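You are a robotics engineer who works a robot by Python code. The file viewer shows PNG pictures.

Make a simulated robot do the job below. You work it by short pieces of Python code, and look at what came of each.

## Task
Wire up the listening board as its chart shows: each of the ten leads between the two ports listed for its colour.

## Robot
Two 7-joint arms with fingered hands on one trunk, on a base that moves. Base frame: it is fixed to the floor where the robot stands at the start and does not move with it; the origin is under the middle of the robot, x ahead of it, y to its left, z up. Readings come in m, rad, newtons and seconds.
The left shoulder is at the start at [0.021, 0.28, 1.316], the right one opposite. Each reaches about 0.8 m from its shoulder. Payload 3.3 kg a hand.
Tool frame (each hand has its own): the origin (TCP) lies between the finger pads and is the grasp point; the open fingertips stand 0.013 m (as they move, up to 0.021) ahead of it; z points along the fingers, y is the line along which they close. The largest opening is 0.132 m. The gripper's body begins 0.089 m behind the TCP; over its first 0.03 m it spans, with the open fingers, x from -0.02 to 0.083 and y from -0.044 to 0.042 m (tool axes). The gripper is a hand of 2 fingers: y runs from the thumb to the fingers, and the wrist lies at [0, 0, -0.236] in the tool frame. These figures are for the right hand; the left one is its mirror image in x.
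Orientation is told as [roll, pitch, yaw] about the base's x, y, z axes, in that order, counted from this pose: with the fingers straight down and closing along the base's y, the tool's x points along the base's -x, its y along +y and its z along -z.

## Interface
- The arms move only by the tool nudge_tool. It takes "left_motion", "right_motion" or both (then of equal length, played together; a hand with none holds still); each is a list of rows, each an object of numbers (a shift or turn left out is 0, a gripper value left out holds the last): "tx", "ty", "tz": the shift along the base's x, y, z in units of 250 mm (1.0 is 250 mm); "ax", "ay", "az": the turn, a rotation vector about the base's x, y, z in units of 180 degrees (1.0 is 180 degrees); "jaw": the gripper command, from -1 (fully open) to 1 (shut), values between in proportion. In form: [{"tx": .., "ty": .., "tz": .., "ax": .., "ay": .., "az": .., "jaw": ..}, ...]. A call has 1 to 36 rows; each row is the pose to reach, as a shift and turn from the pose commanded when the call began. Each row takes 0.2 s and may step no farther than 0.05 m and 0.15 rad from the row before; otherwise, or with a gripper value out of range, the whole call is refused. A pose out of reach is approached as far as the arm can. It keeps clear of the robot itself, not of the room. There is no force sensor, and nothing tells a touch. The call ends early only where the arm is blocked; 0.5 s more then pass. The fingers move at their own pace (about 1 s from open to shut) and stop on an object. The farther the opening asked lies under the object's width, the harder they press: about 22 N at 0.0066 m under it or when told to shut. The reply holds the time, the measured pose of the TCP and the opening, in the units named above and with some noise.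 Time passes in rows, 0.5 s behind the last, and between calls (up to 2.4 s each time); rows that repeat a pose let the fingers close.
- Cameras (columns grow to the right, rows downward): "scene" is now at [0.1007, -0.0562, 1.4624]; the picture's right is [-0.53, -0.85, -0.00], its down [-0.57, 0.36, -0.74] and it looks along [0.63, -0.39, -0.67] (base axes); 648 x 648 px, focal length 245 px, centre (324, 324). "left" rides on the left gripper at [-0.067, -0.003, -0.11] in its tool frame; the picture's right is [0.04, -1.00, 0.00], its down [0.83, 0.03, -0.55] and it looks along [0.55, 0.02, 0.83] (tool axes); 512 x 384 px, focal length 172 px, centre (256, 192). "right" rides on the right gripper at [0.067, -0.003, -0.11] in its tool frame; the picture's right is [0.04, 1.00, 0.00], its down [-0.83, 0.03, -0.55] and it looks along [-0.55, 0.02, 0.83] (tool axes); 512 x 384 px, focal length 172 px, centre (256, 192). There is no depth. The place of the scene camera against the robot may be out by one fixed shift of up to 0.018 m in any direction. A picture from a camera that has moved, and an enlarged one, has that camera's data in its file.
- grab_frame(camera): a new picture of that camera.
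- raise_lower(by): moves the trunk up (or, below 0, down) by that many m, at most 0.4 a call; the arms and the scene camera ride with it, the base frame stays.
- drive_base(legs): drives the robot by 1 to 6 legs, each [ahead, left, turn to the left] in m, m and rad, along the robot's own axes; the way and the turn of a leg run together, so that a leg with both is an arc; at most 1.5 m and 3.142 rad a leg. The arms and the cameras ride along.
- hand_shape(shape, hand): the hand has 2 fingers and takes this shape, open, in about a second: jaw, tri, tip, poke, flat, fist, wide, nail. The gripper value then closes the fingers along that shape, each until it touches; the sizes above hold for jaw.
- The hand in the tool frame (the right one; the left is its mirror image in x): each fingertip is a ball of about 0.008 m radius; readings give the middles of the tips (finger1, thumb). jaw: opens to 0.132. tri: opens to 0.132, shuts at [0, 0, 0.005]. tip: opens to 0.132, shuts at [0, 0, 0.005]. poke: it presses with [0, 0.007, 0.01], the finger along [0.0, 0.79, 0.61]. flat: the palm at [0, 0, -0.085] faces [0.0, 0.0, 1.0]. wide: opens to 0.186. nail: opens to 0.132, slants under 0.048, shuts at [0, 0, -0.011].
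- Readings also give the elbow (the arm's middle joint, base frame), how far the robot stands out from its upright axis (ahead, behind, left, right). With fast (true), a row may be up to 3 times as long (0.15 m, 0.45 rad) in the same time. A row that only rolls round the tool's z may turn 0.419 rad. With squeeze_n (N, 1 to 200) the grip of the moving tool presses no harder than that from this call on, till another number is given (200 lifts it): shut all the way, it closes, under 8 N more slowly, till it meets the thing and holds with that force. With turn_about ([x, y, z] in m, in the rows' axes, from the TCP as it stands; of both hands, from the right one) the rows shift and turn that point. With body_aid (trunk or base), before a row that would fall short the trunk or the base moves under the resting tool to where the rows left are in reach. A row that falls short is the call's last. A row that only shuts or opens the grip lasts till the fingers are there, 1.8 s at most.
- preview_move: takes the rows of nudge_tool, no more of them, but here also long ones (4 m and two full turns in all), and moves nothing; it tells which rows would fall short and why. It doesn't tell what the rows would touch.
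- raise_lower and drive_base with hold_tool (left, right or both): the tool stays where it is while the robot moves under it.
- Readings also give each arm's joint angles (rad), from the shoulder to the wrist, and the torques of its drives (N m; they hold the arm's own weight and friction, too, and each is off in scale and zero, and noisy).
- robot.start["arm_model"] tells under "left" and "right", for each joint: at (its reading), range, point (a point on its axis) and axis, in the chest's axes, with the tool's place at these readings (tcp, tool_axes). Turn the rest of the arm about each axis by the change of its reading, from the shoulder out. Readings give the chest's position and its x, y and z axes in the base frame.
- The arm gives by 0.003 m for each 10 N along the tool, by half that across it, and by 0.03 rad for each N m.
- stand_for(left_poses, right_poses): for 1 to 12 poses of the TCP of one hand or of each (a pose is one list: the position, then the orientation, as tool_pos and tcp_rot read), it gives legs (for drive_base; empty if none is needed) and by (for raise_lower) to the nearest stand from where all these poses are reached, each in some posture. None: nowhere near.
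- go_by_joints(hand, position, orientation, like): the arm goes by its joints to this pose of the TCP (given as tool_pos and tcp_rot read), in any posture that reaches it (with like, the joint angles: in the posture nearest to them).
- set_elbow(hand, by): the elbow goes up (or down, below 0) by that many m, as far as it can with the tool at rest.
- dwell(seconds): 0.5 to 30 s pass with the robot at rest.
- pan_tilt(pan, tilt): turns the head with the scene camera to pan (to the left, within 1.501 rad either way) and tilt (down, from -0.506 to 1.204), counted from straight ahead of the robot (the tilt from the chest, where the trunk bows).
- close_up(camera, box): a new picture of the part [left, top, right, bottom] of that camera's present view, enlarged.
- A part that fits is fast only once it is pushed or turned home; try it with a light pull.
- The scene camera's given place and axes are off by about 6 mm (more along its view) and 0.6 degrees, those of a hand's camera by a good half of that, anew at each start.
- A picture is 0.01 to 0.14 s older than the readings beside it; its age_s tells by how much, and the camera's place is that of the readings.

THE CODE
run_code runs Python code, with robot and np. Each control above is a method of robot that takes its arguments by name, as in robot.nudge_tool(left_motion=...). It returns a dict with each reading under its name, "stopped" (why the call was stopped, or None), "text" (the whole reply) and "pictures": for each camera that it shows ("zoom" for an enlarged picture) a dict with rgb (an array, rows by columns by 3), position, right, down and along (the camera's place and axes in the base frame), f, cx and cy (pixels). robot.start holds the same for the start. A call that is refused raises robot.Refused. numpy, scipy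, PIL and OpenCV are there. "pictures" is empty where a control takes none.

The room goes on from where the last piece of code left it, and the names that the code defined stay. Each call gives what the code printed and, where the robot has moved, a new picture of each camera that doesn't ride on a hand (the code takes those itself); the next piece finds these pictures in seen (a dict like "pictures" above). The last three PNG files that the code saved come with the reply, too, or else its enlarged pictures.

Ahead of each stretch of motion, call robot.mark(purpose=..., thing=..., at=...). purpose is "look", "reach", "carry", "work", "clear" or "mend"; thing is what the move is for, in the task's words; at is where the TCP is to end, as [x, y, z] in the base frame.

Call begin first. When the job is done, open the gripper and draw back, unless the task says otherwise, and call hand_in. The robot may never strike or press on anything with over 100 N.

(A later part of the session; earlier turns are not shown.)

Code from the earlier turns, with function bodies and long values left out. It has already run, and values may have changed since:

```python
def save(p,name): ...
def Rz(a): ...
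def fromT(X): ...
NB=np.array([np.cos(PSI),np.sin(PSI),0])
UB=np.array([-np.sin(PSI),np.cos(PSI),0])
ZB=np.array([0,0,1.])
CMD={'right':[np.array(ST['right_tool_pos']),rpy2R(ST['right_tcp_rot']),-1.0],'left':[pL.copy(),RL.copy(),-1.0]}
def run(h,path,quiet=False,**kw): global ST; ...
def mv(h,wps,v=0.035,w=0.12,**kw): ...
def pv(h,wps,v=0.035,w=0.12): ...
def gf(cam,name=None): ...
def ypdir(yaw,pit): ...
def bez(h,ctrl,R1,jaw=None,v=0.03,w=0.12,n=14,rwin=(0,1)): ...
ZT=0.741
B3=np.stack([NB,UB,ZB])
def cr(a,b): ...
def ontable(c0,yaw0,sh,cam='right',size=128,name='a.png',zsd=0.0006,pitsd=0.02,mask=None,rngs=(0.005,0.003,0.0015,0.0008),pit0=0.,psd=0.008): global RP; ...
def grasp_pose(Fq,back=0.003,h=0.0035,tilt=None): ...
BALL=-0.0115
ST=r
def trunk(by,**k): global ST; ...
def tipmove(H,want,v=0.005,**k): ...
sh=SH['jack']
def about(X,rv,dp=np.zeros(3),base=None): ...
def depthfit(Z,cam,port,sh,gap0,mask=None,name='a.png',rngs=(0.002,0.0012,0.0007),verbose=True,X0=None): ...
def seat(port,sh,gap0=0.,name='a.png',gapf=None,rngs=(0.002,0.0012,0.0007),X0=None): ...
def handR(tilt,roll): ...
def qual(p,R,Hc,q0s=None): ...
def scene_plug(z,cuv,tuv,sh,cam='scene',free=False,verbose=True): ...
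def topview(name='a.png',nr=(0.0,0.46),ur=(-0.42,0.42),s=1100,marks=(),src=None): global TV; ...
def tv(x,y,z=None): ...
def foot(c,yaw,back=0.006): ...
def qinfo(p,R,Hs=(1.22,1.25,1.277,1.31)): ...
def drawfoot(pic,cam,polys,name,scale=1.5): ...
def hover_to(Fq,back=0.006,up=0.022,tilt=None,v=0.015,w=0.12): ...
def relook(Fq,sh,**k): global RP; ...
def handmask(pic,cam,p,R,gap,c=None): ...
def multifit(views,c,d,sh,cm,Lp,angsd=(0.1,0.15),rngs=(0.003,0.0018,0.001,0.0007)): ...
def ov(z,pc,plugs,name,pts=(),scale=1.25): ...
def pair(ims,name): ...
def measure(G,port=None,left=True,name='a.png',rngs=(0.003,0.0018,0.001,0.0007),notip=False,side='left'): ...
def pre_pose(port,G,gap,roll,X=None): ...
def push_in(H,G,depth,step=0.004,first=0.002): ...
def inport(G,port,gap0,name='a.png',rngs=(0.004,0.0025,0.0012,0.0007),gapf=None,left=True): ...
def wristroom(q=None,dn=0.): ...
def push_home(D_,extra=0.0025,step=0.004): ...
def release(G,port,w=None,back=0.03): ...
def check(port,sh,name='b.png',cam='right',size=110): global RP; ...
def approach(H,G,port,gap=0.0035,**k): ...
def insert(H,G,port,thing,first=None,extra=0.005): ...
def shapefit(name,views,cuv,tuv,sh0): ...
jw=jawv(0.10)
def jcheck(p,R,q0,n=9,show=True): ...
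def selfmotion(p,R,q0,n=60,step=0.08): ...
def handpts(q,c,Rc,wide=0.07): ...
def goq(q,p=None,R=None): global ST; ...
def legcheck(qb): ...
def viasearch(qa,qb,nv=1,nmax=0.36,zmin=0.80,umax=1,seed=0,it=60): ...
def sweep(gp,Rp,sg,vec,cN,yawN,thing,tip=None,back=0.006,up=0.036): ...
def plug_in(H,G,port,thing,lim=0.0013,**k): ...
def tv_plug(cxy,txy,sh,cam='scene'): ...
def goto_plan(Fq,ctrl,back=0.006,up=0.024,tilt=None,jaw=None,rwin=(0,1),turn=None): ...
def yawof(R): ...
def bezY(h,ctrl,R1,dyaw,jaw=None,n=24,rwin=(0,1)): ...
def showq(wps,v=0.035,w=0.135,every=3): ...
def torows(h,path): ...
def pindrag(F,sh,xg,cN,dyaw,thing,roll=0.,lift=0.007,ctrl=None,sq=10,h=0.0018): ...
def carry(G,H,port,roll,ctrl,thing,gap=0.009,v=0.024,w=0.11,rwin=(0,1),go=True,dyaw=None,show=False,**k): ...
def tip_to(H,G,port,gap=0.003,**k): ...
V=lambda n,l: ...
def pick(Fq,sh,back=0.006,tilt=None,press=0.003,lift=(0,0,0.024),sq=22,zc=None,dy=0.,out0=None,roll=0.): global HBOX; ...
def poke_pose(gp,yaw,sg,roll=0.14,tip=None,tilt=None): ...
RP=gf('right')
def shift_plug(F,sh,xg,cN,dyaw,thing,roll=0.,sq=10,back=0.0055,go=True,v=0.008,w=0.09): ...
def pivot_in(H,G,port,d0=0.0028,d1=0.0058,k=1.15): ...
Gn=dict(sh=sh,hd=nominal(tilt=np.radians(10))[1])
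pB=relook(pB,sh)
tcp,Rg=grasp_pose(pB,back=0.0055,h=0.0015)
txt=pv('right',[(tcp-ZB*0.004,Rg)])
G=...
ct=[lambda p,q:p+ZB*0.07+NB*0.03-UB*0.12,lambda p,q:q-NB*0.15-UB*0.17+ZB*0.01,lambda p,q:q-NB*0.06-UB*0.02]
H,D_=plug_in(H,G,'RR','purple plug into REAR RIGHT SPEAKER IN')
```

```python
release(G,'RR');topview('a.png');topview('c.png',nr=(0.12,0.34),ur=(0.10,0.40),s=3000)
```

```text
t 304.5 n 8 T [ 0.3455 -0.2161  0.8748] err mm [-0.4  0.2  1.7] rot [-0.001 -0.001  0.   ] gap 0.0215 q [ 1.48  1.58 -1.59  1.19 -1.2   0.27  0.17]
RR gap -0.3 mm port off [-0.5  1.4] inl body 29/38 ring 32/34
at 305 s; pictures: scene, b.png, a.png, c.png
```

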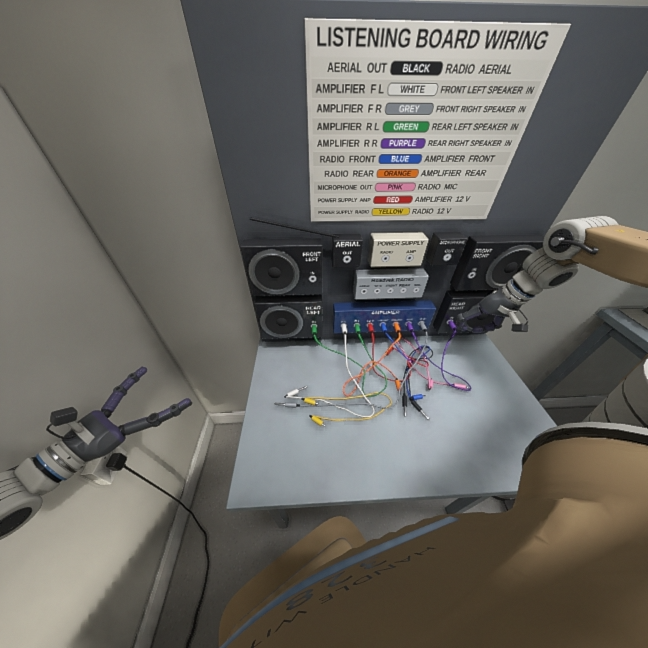

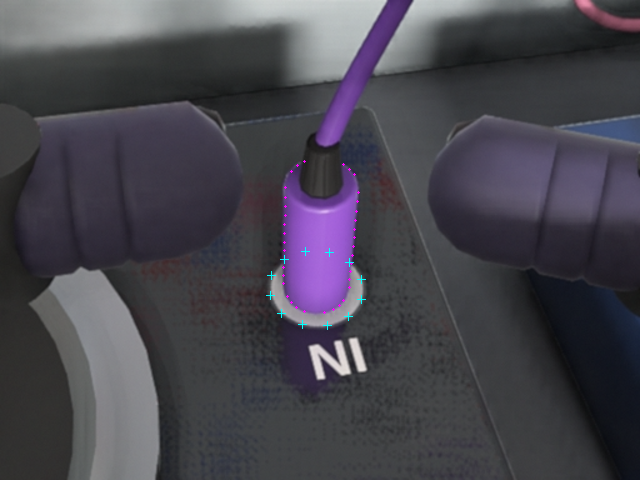

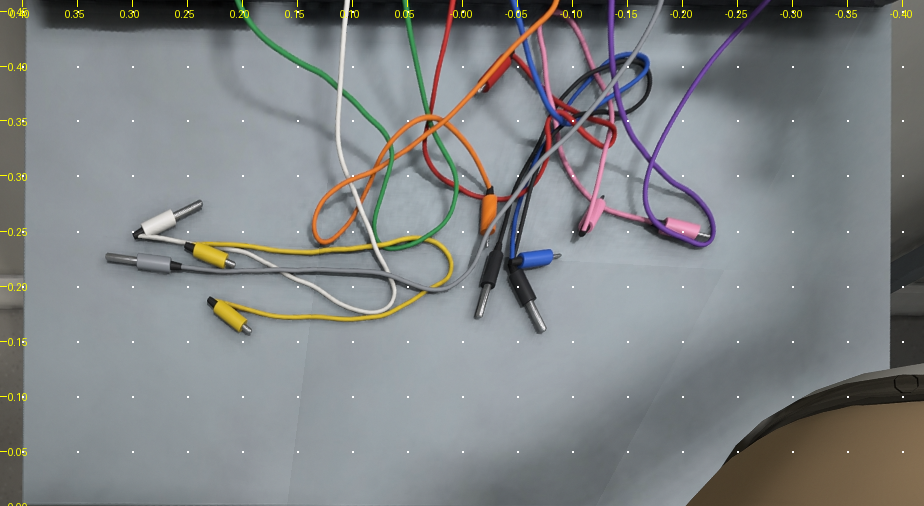

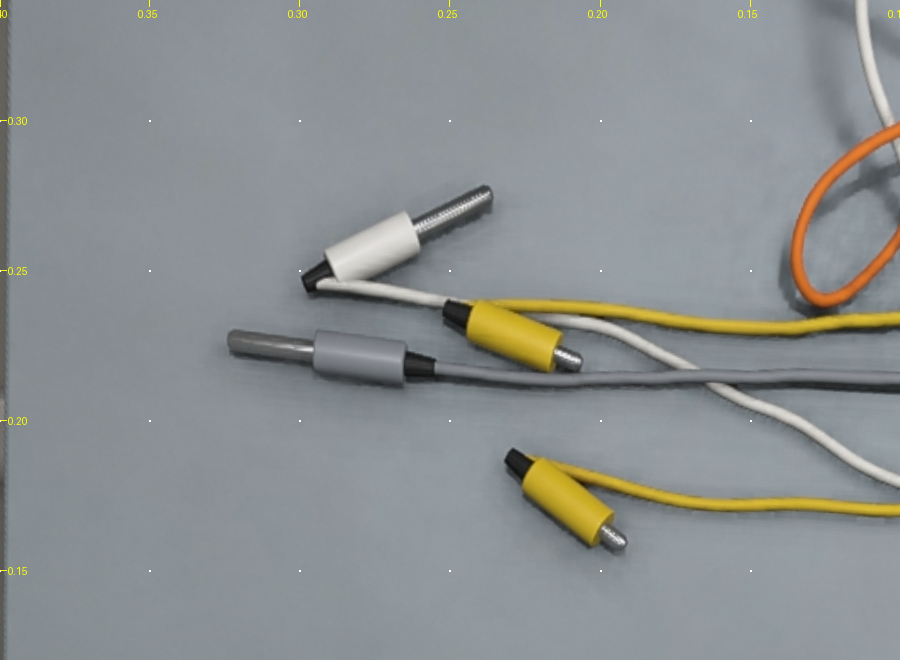

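```python
g0=tv_plug((359,357),(232,342),sh);w0=tv_plug((373,246),(488,194),sh)
for port,roll in (('FR',0.25),('FR',0.45),('FL',0.55),('FL',0.7),('rAER',0.55),('r12',0.55),('rFRONT',0.55),('rMIC',0.55),('aerial',0.6),('psradio',0.6),('psamp',0.6),('mic',0.55)):
    s='%s %.2f:'%(port,roll)
    for Hc in (1.25,1.28,1.31,1.34,1.37,1.40):
        q,m=qual(*pre_pose(port,Gn,-0.028,roll),Hc);q2,m2=qual(*pre_pose(port,Gn,0.04,roll),Hc);s+='  %.2f/%.2f'%(m,m2)
    print(s,np.round(q,2))
```

```text
plug T [0.2202 0.2798 0.7474] yaw-board 1.475 pit 0.055 inl 37 50 53
plug T [0.2554 0.2755 0.7473] yaw-board -1.146 pit 0.068 inl 45 53 53
FR 0.25:  0.10/0.59  0.15/0.66  0.23/0.71  0.33/0.68  0.34/0.63  0.30/0.46 [ 1.31  1.11 -1.98  0.5  -0.87  0.72  0.2 ]
FR 0.45:  0.40/0.64  0.06/0.71  0.18/0.78  0.25/0.84  0.22/0.45  0.12/0.53 [ 1.13  1.09 -2.18  0.32 -0.21  1.17  0.72]
FL 0.55:  0.29/0.33  0.31/0.36  0.34/0.39  0.37/0.42  0.40/0.45  0.43/0.49 [ 1.02  0.63 -0.93  0.91 -1.03 -0.14  0.51]
FL 0.70:  0.39/0.42  0.41/0.46  0.44/0.49  0.47/0.53  0.50/0.57  0.53/0.60 [ 0.94  0.68 -0.9   0.93 -0.94  0.02  0.48]
rAER 0.55:  0.32/0.37  0.37/0.43  0.41/0.48  0.44/0.53  0.48/0.57  0.51/0.61 [ 0.87  0.87 -0.97  0.88 -0.96  0.13  0.34]
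r12 0.55:  0.31/0.38  0.36/0.44  0.41/0.50  0.45/0.55  0.48/0.60  0.52/0.63 [ 0.87  0.93 -1.02  0.85 -0.95  0.22  0.31]
rFRONT 0.55:  0.29/0.39  0.35/0.47  0.40/0.53  0.44/0.58  0.48/0.62  0.53/0.65 [ 0.89  0.98 -1.1   0.79 -0.94  0.33  0.27]
rMIC 0.55:  0.24/0.69  0.31/0.56  0.38/0.60  0.45/0.63  0.54/0.66  0.43/0.68 [ 1.01  1.04 -1.51  0.63 -0.77  0.67  0.32]
aerial 0.60:  0.26/0.26  0.29/0.30  0.32/0.35  0.36/0.40  0.39/0.45  0.43/0.49 [ 1.07  0.96 -1.05  1.2  -1.04  0.08  0.66]
psradio 0.60:  0.18/0.17  0.23/0.25  0.28/0.34  0.33/0.42  0.38/0.49  0.43/0.54 [ 1.02  1.14 -1.07  1.15 -1.04  0.27  0.52]
psamp 0.60:  0.10/0.69  0.16/0.72  0.22/0.74  0.29/0.48  0.35/0.55  0.41/0.60 [ 1.05  1.21 -1.15  1.03 -1.05  0.41  0.38]
mic 0.55:  0.03/0.61  0.07/0.66  0.14/0.74  0.23/0.73  0.33/0.73  0.44/0.75 [ 1.35  1.22 -1.7   0.71 -1.02  0.73  0.21]
at 305 s; pictures: 781_zoom.png, 783_zoom.png
```

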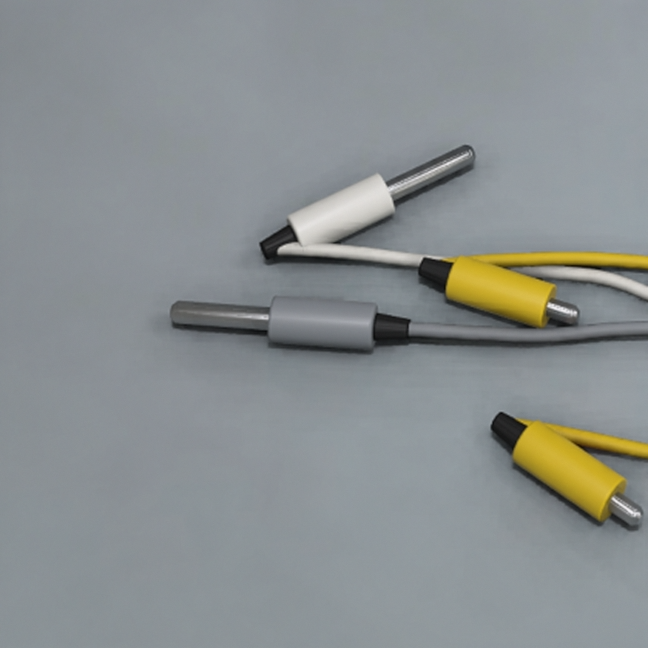

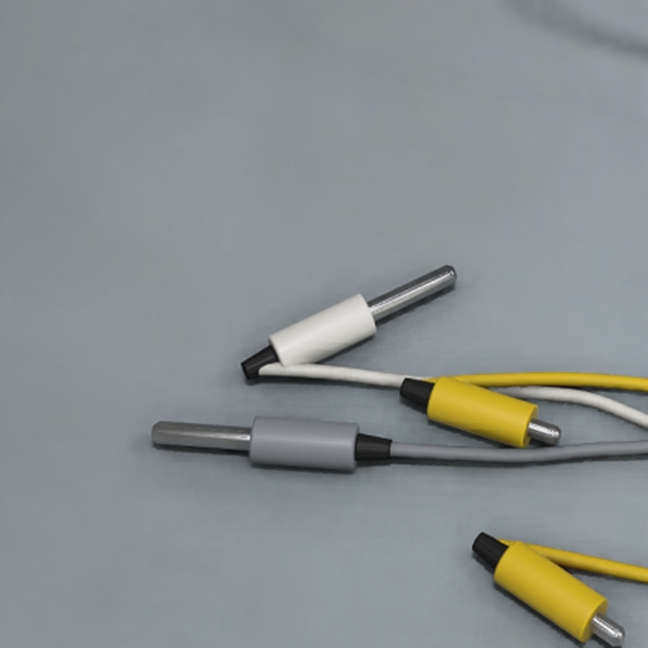

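```python
yw=g0['yaw'];dA=ypdir(yw,0);left=cr(ZB,dA);gp=g0['c']-left*0.0162+dA*0.001;gp[2]=ZT+0.0095
pp,Rp=poke_pose(gp,yw,-1,roll=0.05);hov=pp+ZB*0.024;p0=CMD['right'][0]
wps=bez('right',[p0-NB*0.14,fromT((0.17,0.05,0.86)),hov+ZB*0.06-UB*0.04,hov],Rp,jaw=jw,rwin=(0.1,1))
tcp,Rg=grasp_pose(dict(c=g0['c']+left*0.024,yaw=yw+0.15))
w2=wps+[(pp,Rp,jw),(pp+left*0.026,Rp,jw),(tcp+ZB*0.03,Rg,jw),(tcp,Rg,jw)]
showq(w2);print(pv('right',w2,v=0.035,w=0.135))
seeds=([0.6,0.4,-0.5,1.3,-0.5,-0.8,0.2],[0.0,1.1,-0.3,1.6,-0.6,-0.2,0.4],[1.8,1.4,-2.0,1.0,-1.0,0.6,0.3])
for port,roll in (('FR',0.25),('FR',0.45),('FR',0.6),('FL',0.55),('FL',0.7)):
    for Hc in (1.196,1.23):
        q,m=qual(*pre_pose(port,Gn,-0.028,roll),Hc,seeds);print(port,roll,Hc,np.round(q,2),round(m,2))
```

```text
0 [ 0.329 -0.213  0.873] [ 1.39  1.64 -1.54  1.31 -1.15  0.26  0.24] 0.0000 max n 0.341 min z 0.856
3 [ 0.251 -0.152  0.87 ] [ 1.16  1.84 -1.44  1.88 -0.97  0.15  0.4 ] 0.0000 max n 0.265 min z 0.854
6 [ 0.212 -0.058  0.863] [ 0.99  1.73 -1.27  2.19 -0.98 -0.04  0.5 ] 0.0000 max n 0.242 min z 0.850
9 [0.191 0.042 0.853] [ 1.    1.38 -1.14  2.29 -1.24 -0.21  0.66] 0.0000 max n 0.235 min z 0.843
12 [0.181 0.143 0.839] [ 1.22  0.97 -1.36  2.17 -1.34 -0.29  0.69] 0.0000 max n 0.237 min z 0.831
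15 [0.178 0.241 0.813] [ 1.37  0.59 -1.61  1.83 -1.23 -0.25  0.45] 0.0000 max n 0.244 min z 0.807
18 [0.163 0.286 0.758] [ 1.31  0.38 -1.72  1.56 -1.1  -0.24  0.15] 0.0000 max n 0.233 min z 0.755
21 [0.196 0.281 0.74 ] [ 1.29  0.38 -1.74  1.4  -1.05 -0.21 -0.15] 0.0000 max n 0.266 min z 0.740
21 [0.196 0.281 0.74 ] [ 1.29  0.38 -1.74  1.4  -1.05 -0.21 -0.15] 0.0000 max n 0.266 min z 0.740
every row is in reach
right fingertips at the last pose, as now bent (base frame): [[0.587, -0.145, 0.751], [0.622, -0.157, 0.751]]
FR 0.25 1.196 [-0.55  2.14 -0.2   1.01 -0.65  0.98  0.64] 0.43
FR 0.25 1.23 [-0.61  2.09 -0.16  1.04 -0.6   0.91  0.66] 0.48
FR 0.45 1.196 [-0.59  2.05 -0.24  0.88 -0.38  1.2   0.79] 0.52
FR 0.45 1.23 [-0.68  2.   -0.18  0.88 -0.34  1.14  0.79] 0.47
FR 0.6 1.196 [-0.71  1.95 -0.16  0.73 -0.12  1.36  0.97] 0.44
FR 0.6 1.23 [-0.86  1.91 -0.04  0.71 -0.06  1.32  0.98] 0.29
FL 0.55 1.196 [ 1.75  0.8  -1.6   1.25 -1.13  0.22  1.1 ] 0.34
FL 0.55 1.23 [ 1.64  0.81 -1.55  1.26 -1.08  0.17  1.07] 0.38
FL 0.7 1.196 [ 1.63  0.91 -1.47  1.33 -1.02  0.24  1.08] 0.44
FL 0.7 1.23 [ 1.52  0.91 -1.44  1.33 -0.97  0.2   1.04] 0.5
at 305 s; pictures: scene
```

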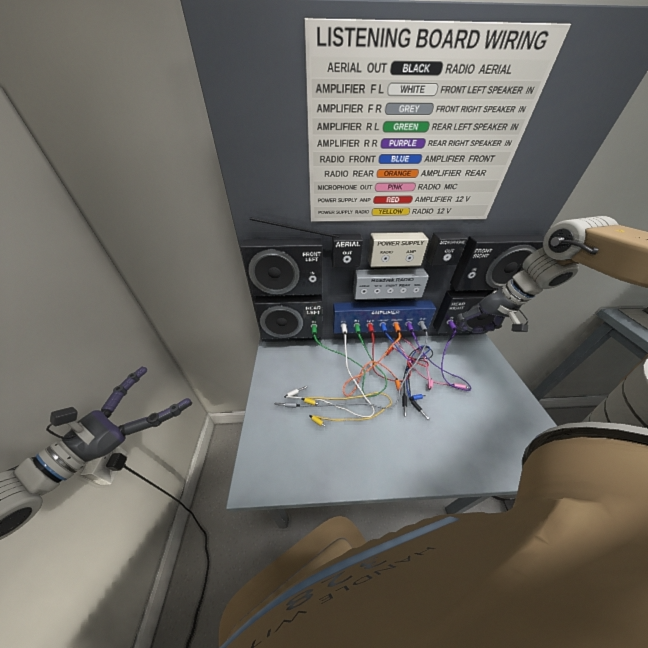

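```python
robot.mark(purpose='reach',thing='grey plug',at=pp.tolist())
r=mv('right',wps,v=0.035,w=0.135)
g0=relook(g0,sh);save(RP,'b.png')
```

```text
t 309.2 n 18 T [0.179  0.2845 0.7827] err mm [0.3 0.4 0.4] rot [ 0. -0.  0.] gap 0.0991 q [ 1.45  0.4  -1.81  1.6  -1.08 -0.14  0.2 ]
plug T [0.2196 0.2783 0.749 ] yaw-board 1.447 pit 0.009 inl 35 37 42
at 309 s; pictures: scene, a.png, b.png
```

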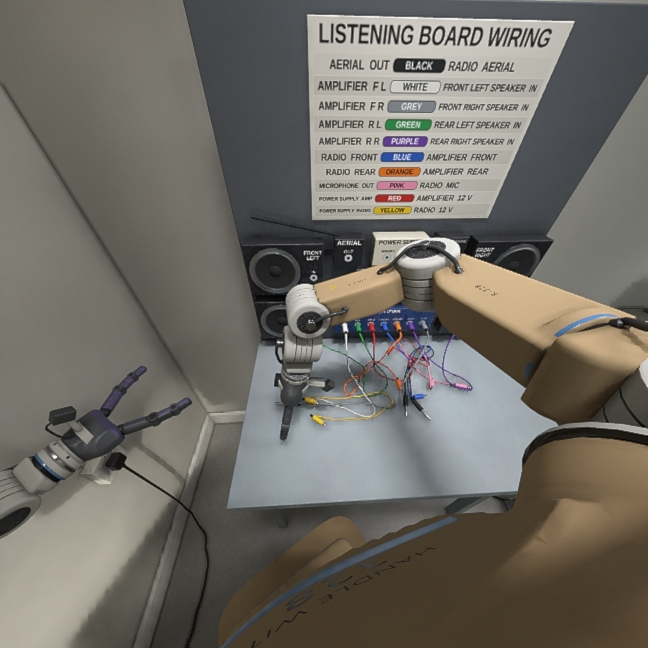

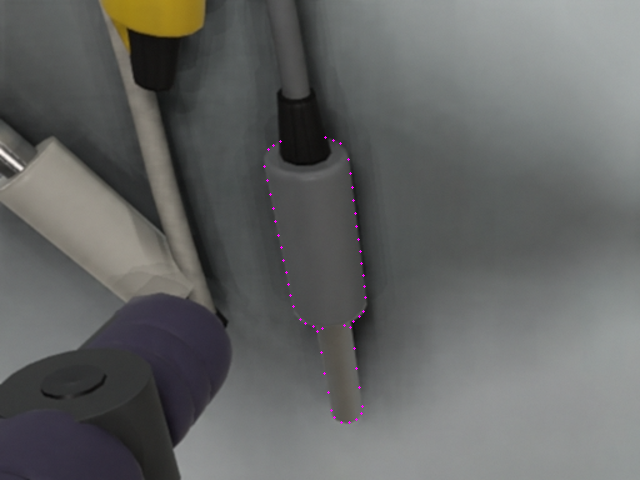

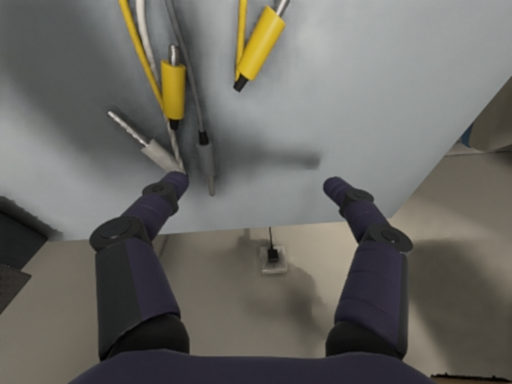

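```python
yw=g0['yaw'];dA=ypdir(yw,0);left=cr(ZB,dA);gp=g0['c']-left*0.016-dA*0.001;gp[2]=ZT+0.0097
vec=left*0.028;cN=g0['c']+left*0.024;cN[2]=ZT+0.0063
r=sweep(gp,Rp,-1,vec,cN,yw+0.15,'grey plug')
RP=gf('right');g0=ontable(cN,yw+0.15,sh,rngs=(0.008,0.004,0.002,0.001));drawfoot(RP,'right',[foot(g0['c'],g0['yaw'])],'b.png',2)
```

```text
t 312.9 n 16 T [0.1963 0.2698 0.7726] err mm [ 1.2 -0.9  0.4] rot [-0.003  0.003  0.   ] gap 0.0219 q [ 1.45  0.43 -1.86  1.58 -1.03 -0.15  0.03]
plug T [0.1964 0.2769 0.7469] yaw-board 1.744 pit -0.014 inl 27 44 53
at 313 s; pictures: scene, a.png, b.png
```

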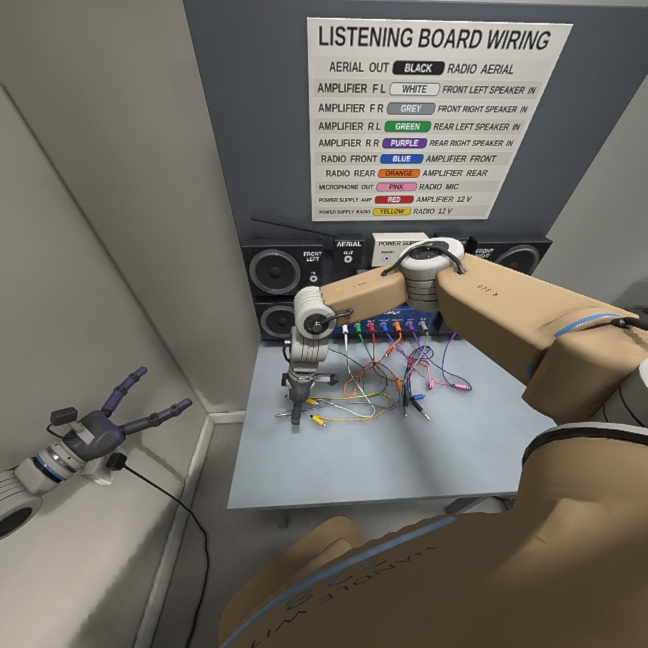

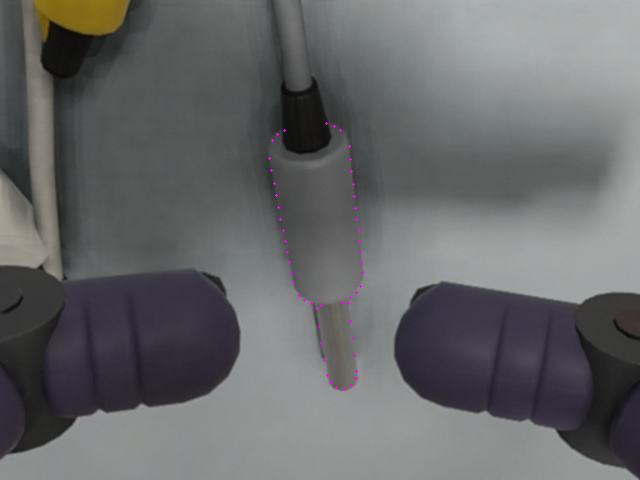

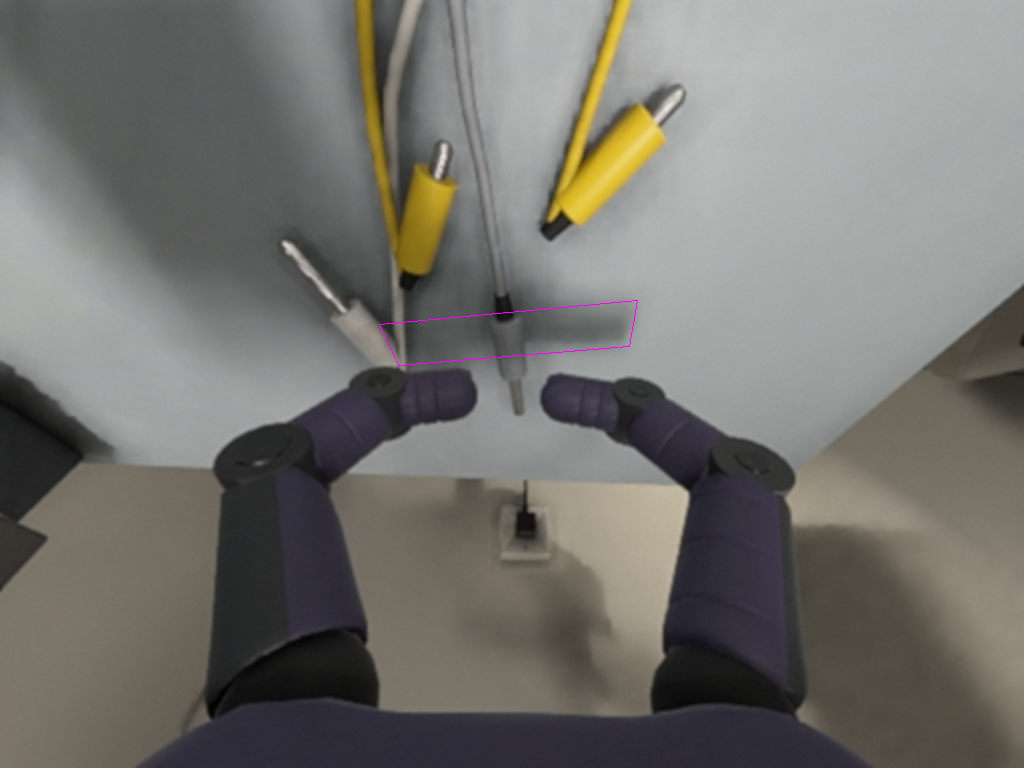

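```python
g0=relook(g0,sh)
G=pick(g0,sh,back=0.005)
H=measure(G,left=False,name='b.png')
```

```text
plug T [0.1965 0.2761 0.7471] yaw-board 1.748 pit 0.013 inl 32 41 53
t 315.5 n 9 T [0.1973 0.2736 0.7356] err mm [1.  0.8 0.9] rot [-0.004 -0.002 -0.005] gap 0.0098 q [ 1.38  0.38 -1.91  1.45 -0.94 -0.12 -0.2 ]
t 316.6 n 4 T [0.1972 0.2717 0.7577] err mm [ 0.2 -0.9 -1. ] rot [-0.002 -0.003 -0.005] gap 0.0081 q [ 1.43  0.41 -1.89  1.52 -0.99 -0.12 -0.15]
out 2.7 along 5.7 y -0.3 tilt 10.0 yaw -0.4 inl ['33/35'] offs []
at 317 s; pictures: scene, a.png, c.png, b.png
```

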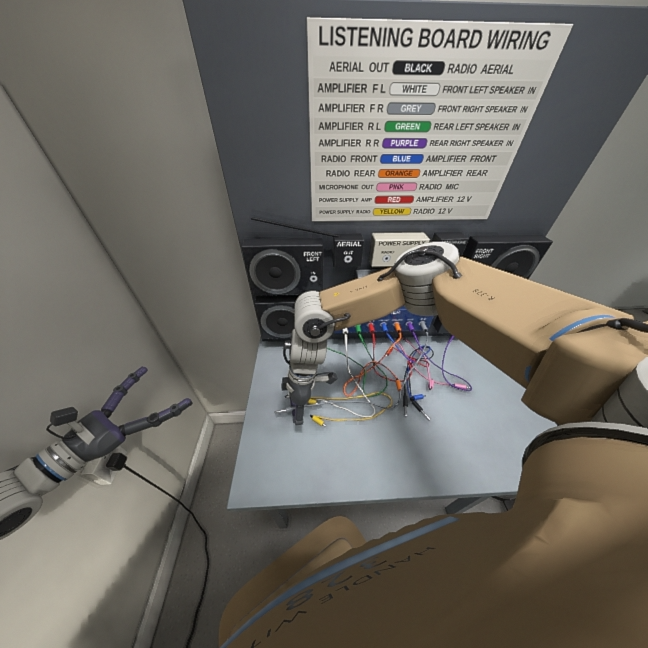

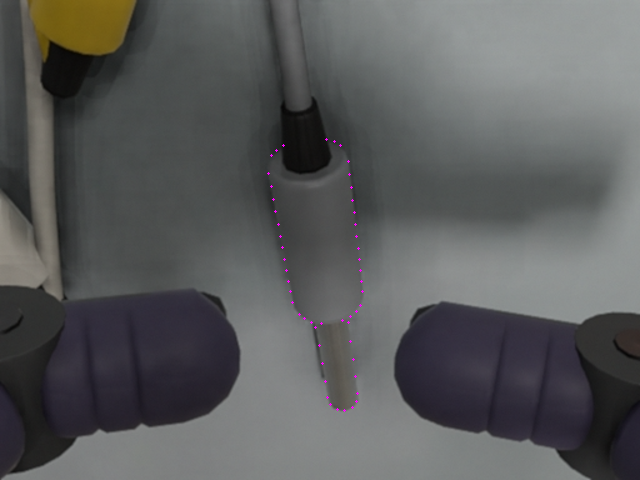

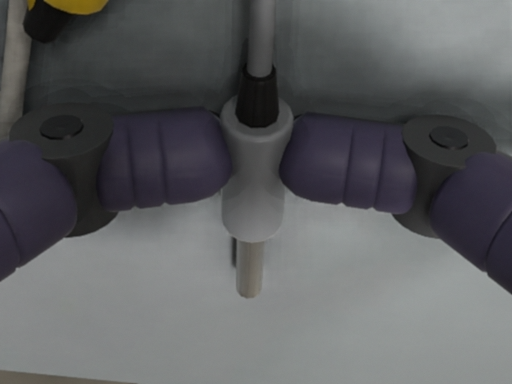

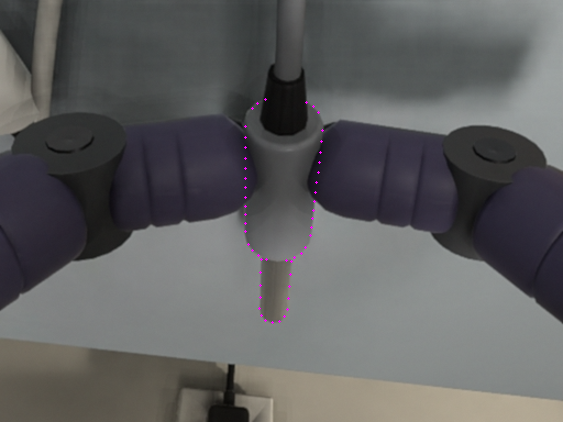

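```python
pi,Ri=pre_pose('FR',G,-0.028,0.25)
robot.mark(purpose='carry',thing='grey plug to FRONT RIGHT SPEAKER IN',at=pi.tolist())
r=trunk(0.14)
ct=[lambda p,q:fromT((0.19,0.10,0.96)),lambda p,q:fromT((0.20,-0.15,1.0)),lambda p,q:q-NB*0.10-UB*0.03,lambda p,q:q-NB*0.05]
carry(G,H,'FR',0.25,ct,'grey plug to FRONT RIGHT SPEAKER IN',rwin=(0.0,0.8),v=0.03,show=True,go=False)
```

```text
trunk [0.1825, -0.0444, 1.3351] err [ 1.  -1.1 -1.4] t 318.9
0 [0.196 0.258 0.903] [ 1.25  0.48 -1.6   1.51 -1.17 -0.23 -0.25] 0.0000 max n 0.266 min z 0.903
3 [0.196 0.174 0.929] [ 1.27  0.81 -1.6   1.86 -1.16 -0.24 -0.04] 0.0000 max n 0.266 min z 0.927
6 [0.199 0.088 0.95 ] [ 1.25  1.14 -1.56  2.05 -1.14 -0.2   0.02] 0.0000 max n 0.266 min z 0.946
9 [0.207 0.002 0.968] [ 1.17  1.45 -1.46  2.09 -1.09 -0.1  -0.01] 0.0000 max n 0.269 min z 0.962
12 [ 0.223 -0.084  0.983] [ 1.01  1.69 -1.35  1.98 -1.    0.07 -0.05] 0.0000 max n 0.276 min z 0.974
15 [ 0.252 -0.159  0.994] [ 0.86  1.78 -1.26  1.75 -0.92  0.25  0.02] 0.0000 max n 0.287 min z 0.982
18 [ 0.286 -0.199  0.999] [ 0.73  1.75 -1.14  1.53 -0.93  0.34  0.21] 0.0000 max n 0.304 min z 0.984
21 [ 0.346 -0.208  1.001] [ 0.76  1.48 -0.84  1.07 -1.27  0.22  0.1 ] 0.0000 max n 0.361 min z 0.984
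22 [ 0.361 -0.207  1.001] [ 0.92  1.39 -0.88  0.88 -1.37  0.15 -0.02] 0.0000 max n 0.376 min z 0.984
every row is in reach
at 319 s; pictures: scene
```

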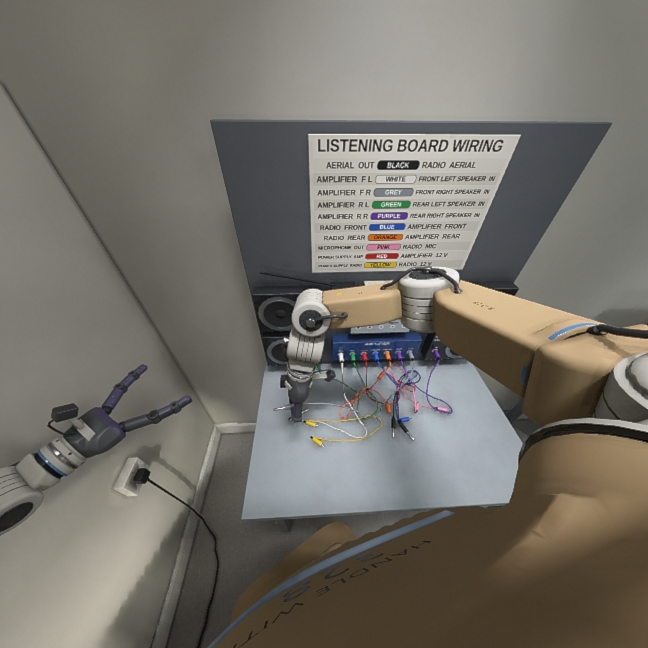

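```python
ct=[lambda p,q:fromT((0.22,0.10,1.0)),lambda p,q:fromT((0.25,-0.15,1.06)),lambda p,q:q-NB*0.08-UB*0.08+ZB*0.02,lambda p,q:q-NB*0.05-UB*0.01]
H=carry(G,H,'FR',0.28,ct,'grey plug to FRONT RIGHT SPEAKER IN',rwin=(0.0,0.8),v=0.03)
```

```text
every row is in reach
t 325.0 n 24 T [ 0.3629 -0.2066  1.0006] err mm [ 1.7 -0.6 -0.5] rot [-0.    -0.    -0.001] gap 0.0067 q [ 1.2   1.43 -1.3   0.94 -1.27  0.29  0.06]
wrist room at home [13. 36.]
out 3.7 along 5.8 y -0.3 tilt 5.7 yaw -0.4 inl ['20/30', '32/42'] offs [ 0.1 -0.4]
   ring 40 [-0.4  0.8] ringL 48 [2.2 0.5] dir [-0.021  0.074] tip [-7.3  0.   1.2]
at 325 s; pictures: scene, a.png
```

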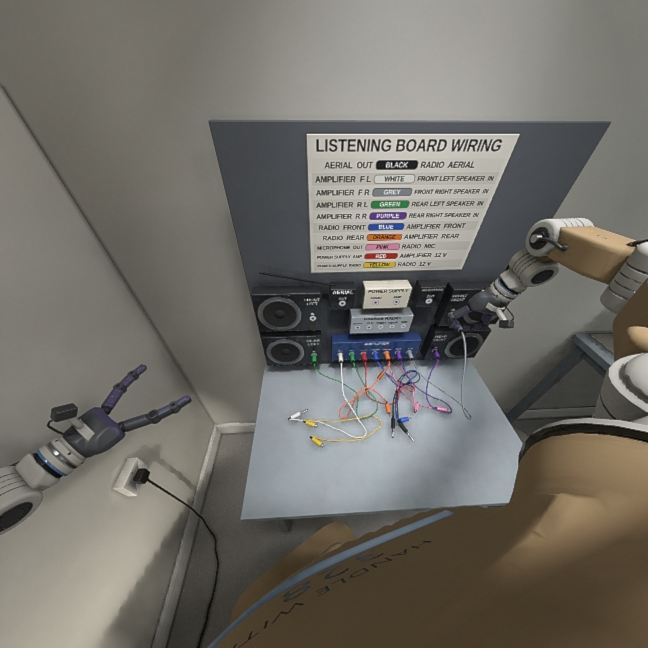

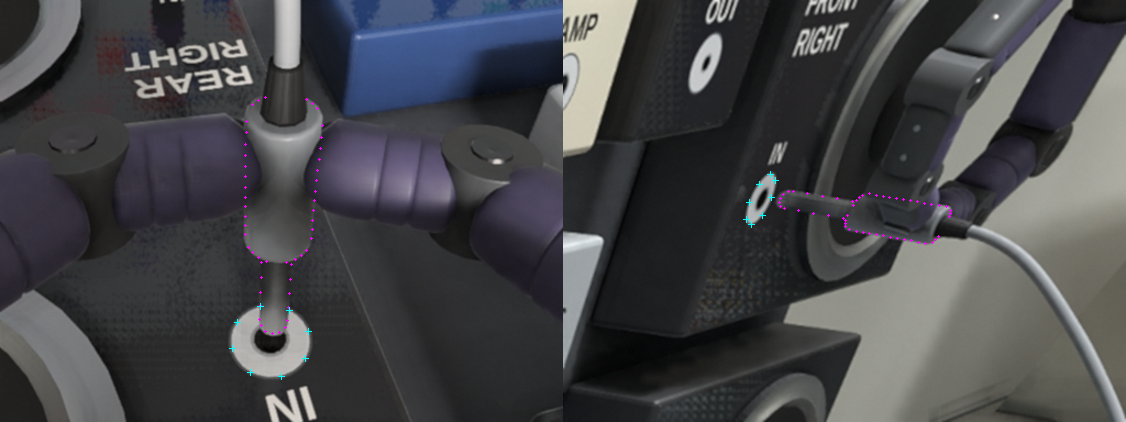

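```python
def pivot_in(H,G,port,d0=0.0028,d1=0.0058,k=1.15,**kw):
    sh=G['sh'];p0,R0_,_=CMD['right'];e=H['e'];dl=(B3@H['d'])[1:]*(sh[1]/2+sh[3]+H['along'])*k;V=lambda n,l:p0+B3.T@np.array([n-e[0],l[0]-e[1],l[1]-e[2]])
    n0=min(-0.001,e[0]+0.002);m=int(np.ceil((d0-n0)/0.004))
    path=[V(n,dl*0) for n in np.linspace(n0,d0,m+1)]+[V(d0+(d1-d0)*0.2,dl*0.5),V(d0+(d1-d0)*0.5,dl),V(d1,dl)]
    r=run('right',[(p,R0_,1.0) for p in path]);print('torques',r['right_joint torques']);G['along'],G['out']=H['along'],H['out']
    G['hd']=R0_.T@NB;G['hc']=np.array([0,0.0004,BALL])+G['hd']*H['along']+np.array([G['hd'][2],0,-G['hd'][0]])*H['out']
    return measure(G,port,notip=True,**kw)
robot.mark(purpose='work',thing='grey plug into FRONT RIGHT SPEAKER IN',at=(CMD['right'][0]+NB*0.036).tolist())
print(ST['right_joint torques'])
H2=pivot_in(H,G,'FR',d0=0.004,d1=0.008,k=1.1)
```

```text
[5.64, 6.46, 4.51, -0.27, 0.42, 0.02, 0.09]
t 327.3 n 7 T [ 0.3777 -0.2087  1.0039] err mm [ 1.  -1.2 -0.1] rot [-0.    -0.002  0.001] gap 0.0067 q [ 1.32  1.33 -1.41  0.74 -1.31  0.31 -0.05]
torques [6.59, 4.55, 3.84, -0.37, 0.35, 0.05, 0.08]
out 4.3 along 5.9 y -0.4 tilt 9.5 yaw -0.2 inl ['18/20', '22/31'] offs [ 0.1 -0.4]
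   ring 37 [-0.9  0.9] ringL 34 [2.2 0.6] dir [0.001 0.011] tip [ 7.2 -0.4  0.9]
at 328 s; pictures: scene, a.png
```

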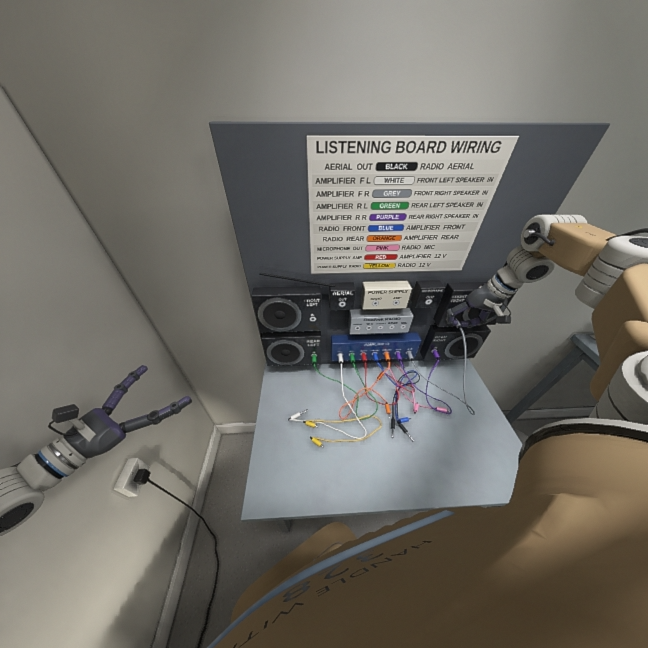

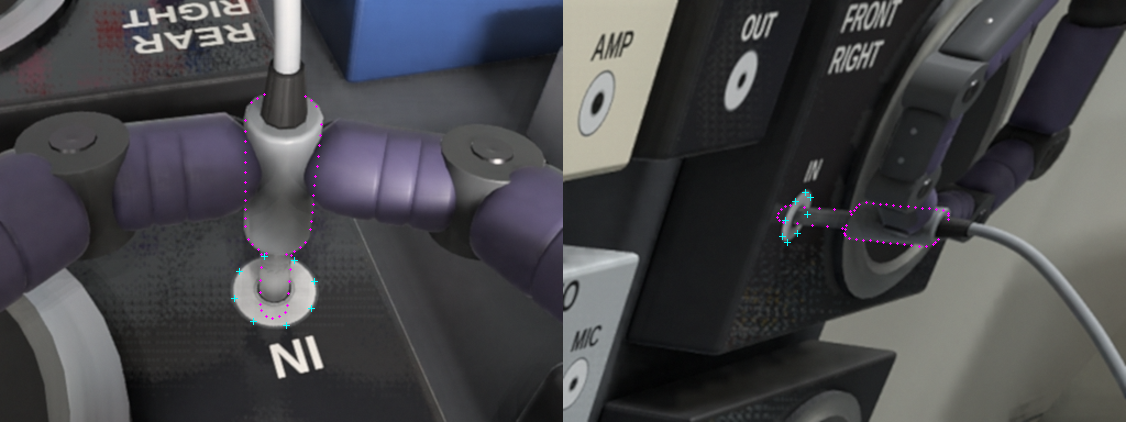

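```python
D_=dict(gap=sh[3]-H2['e'][0]);txt=pv('right',[(CMD['right'][0]+NB*(D_['gap']+0.006),None)],v=0.004);print(txt)
if 'every row' in txt:
    push_home(D_,extra=0.006);D_=inport(G,'FR',0.0,name='b.png',rngs=(0.003,0.002,0.001,0.0007))
```

```text
every row is in reach
right fingertips at the last pose, as now bent (base frame): [[0.61, -0.673, 1.018], [0.601, -0.693, 1.012]]
t 329.3 n 7 T [ 0.3998 -0.209   1.0029] err mm [-3.7  0.5 -1.1] rot [ 0.002  0.005 -0.001] gap 0.0054 q [ 1.53  1.1  -2.02  0.38 -1.18  0.74 -0.04]
torques [11.58, 0.43, 3.25, -4.5, 2.98, -0.15, 0.1]
FR gap -0.4 mm port off [-0.7 -0.1] inl body 9/17 ring 25/25
   in hand: out 5.2 along 4.3 y 0.6 tilt 9.7
   side: FR gap 0.7 mm port off [2.1 0.6] inl body 20/25 ring 18/18
at 329 s; pictures: scene, b.png
```

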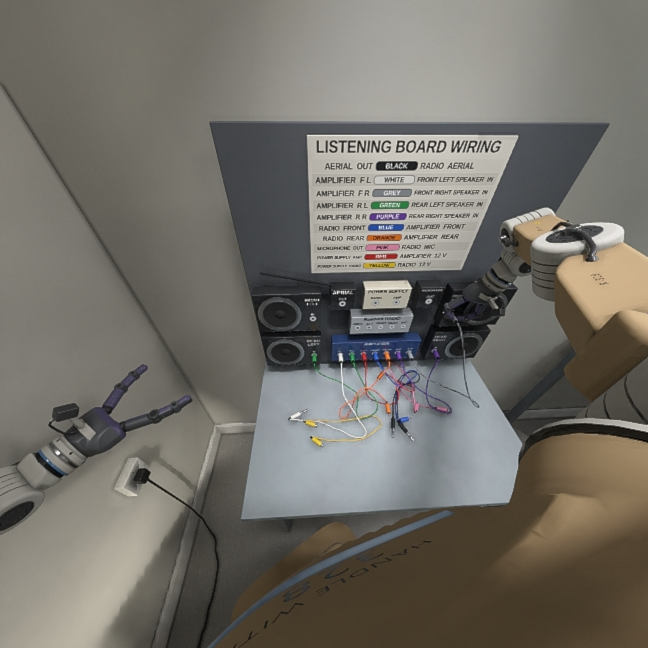

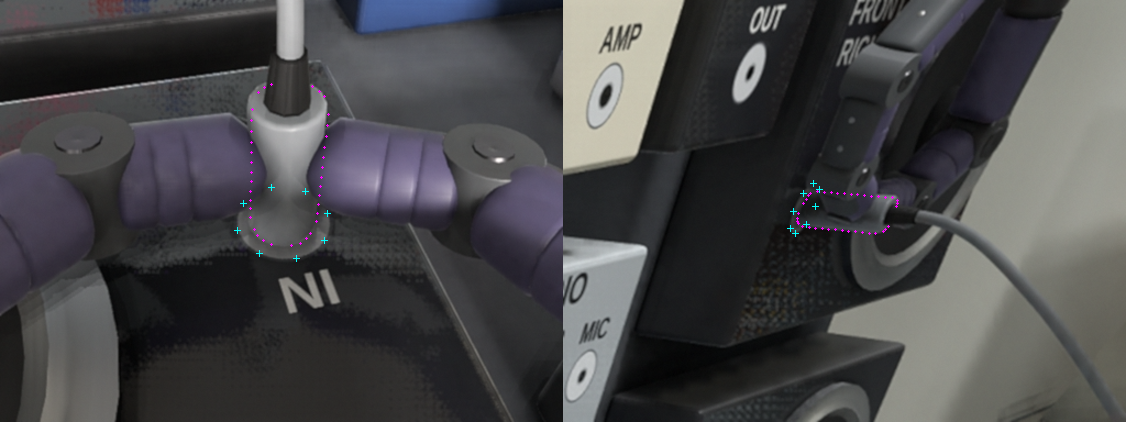

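```python
if 'every row' in pv('right',[(CMD['right'][0]+NB*0.0015,None)],v=0.004):
    D_['gap']=0.0;push_home(D_,extra=0.0015);D_=inport(G,'FR',0.0,name='c.png',rngs=(0.003,0.002,0.001,0.0007))
release(G,'FR');topview('a.png')
```

```text
t 329.8 n 1 T [ 0.4006 -0.2099  1.0036] err mm [-4.7  0.  -0.4] rot [0.002 0.005 0.   ] gap 0.0053 q [ 1.54  1.09 -2.07  0.37 -1.16  0.78 -0.02]
torques [12.53, -0.1, 3.69, -5.36, 3.71, -0.26, 0.12]
FR gap -1.5 mm port off [-1.  -0.8] inl body 5/13 ring 17/17
   in hand: out 5.3 along 4.6 y 0.8 tilt 9.8
   side: FR gap 0.0 mm port off [2.6 1.2] inl body 21/26 ring 17/17
t 332.8 n 8 T [ 0.3506 -0.2164  1.0399] err mm [ 1.2  1.3 -0. ] rot [-0.001  0.     0.   ] gap 0.0207 q [ 1.62  1.5  -1.64  1.02 -1.36  0.28  0.07]
FR gap -0.1 mm port off [-1.5  0.8] inl body 14/37 ring 18/34
at 333 s; pictures: scene, c.png, b.png, a.png
```

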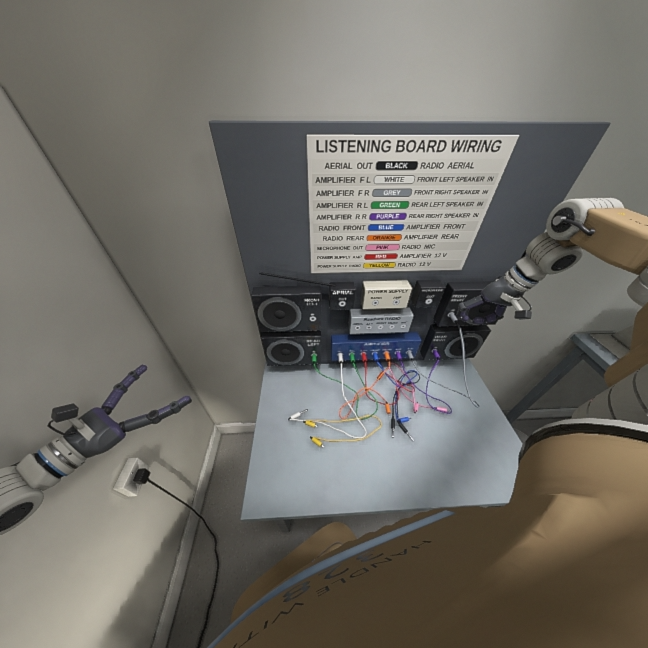

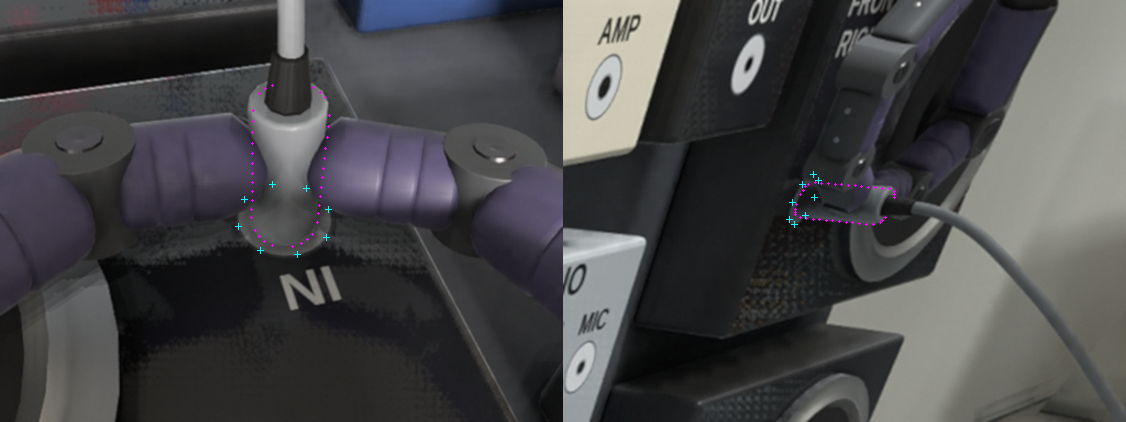

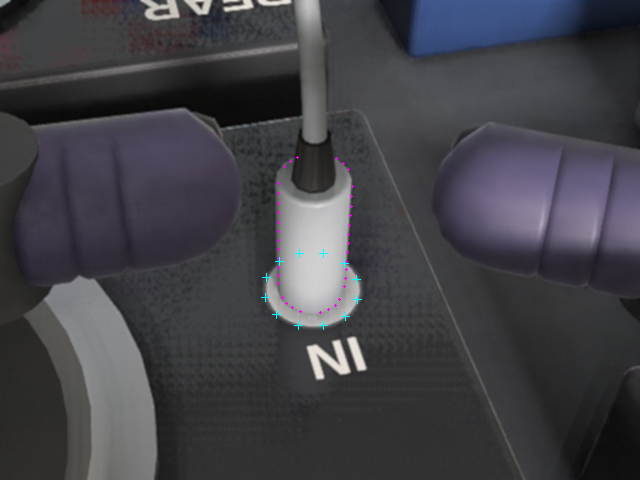

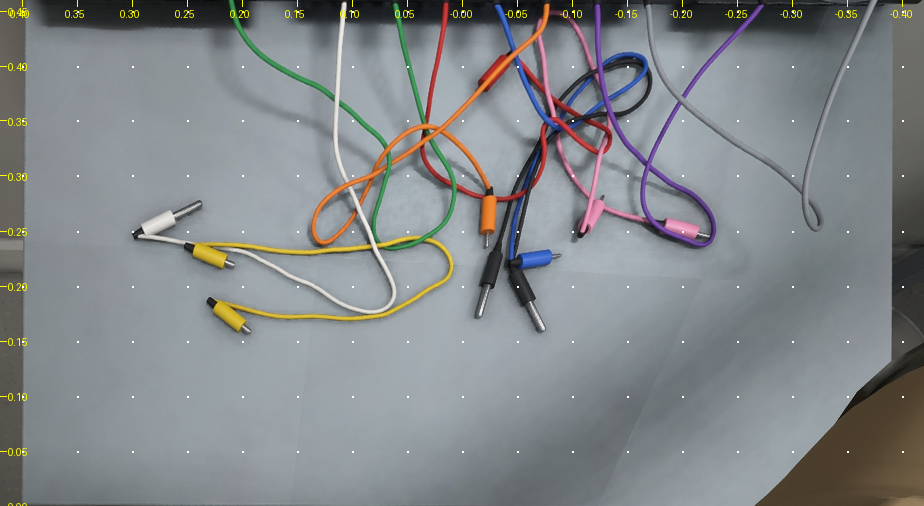

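```python
topview('a.png',nr=(0.14,0.46),ur=(-0.26,0.06),s=3000)
topview('b.png',nr=(0.14,0.40),ur=(-0.04,0.32),s=3000)
```

```text
at 333 s; pictures: a.png, b.png
```

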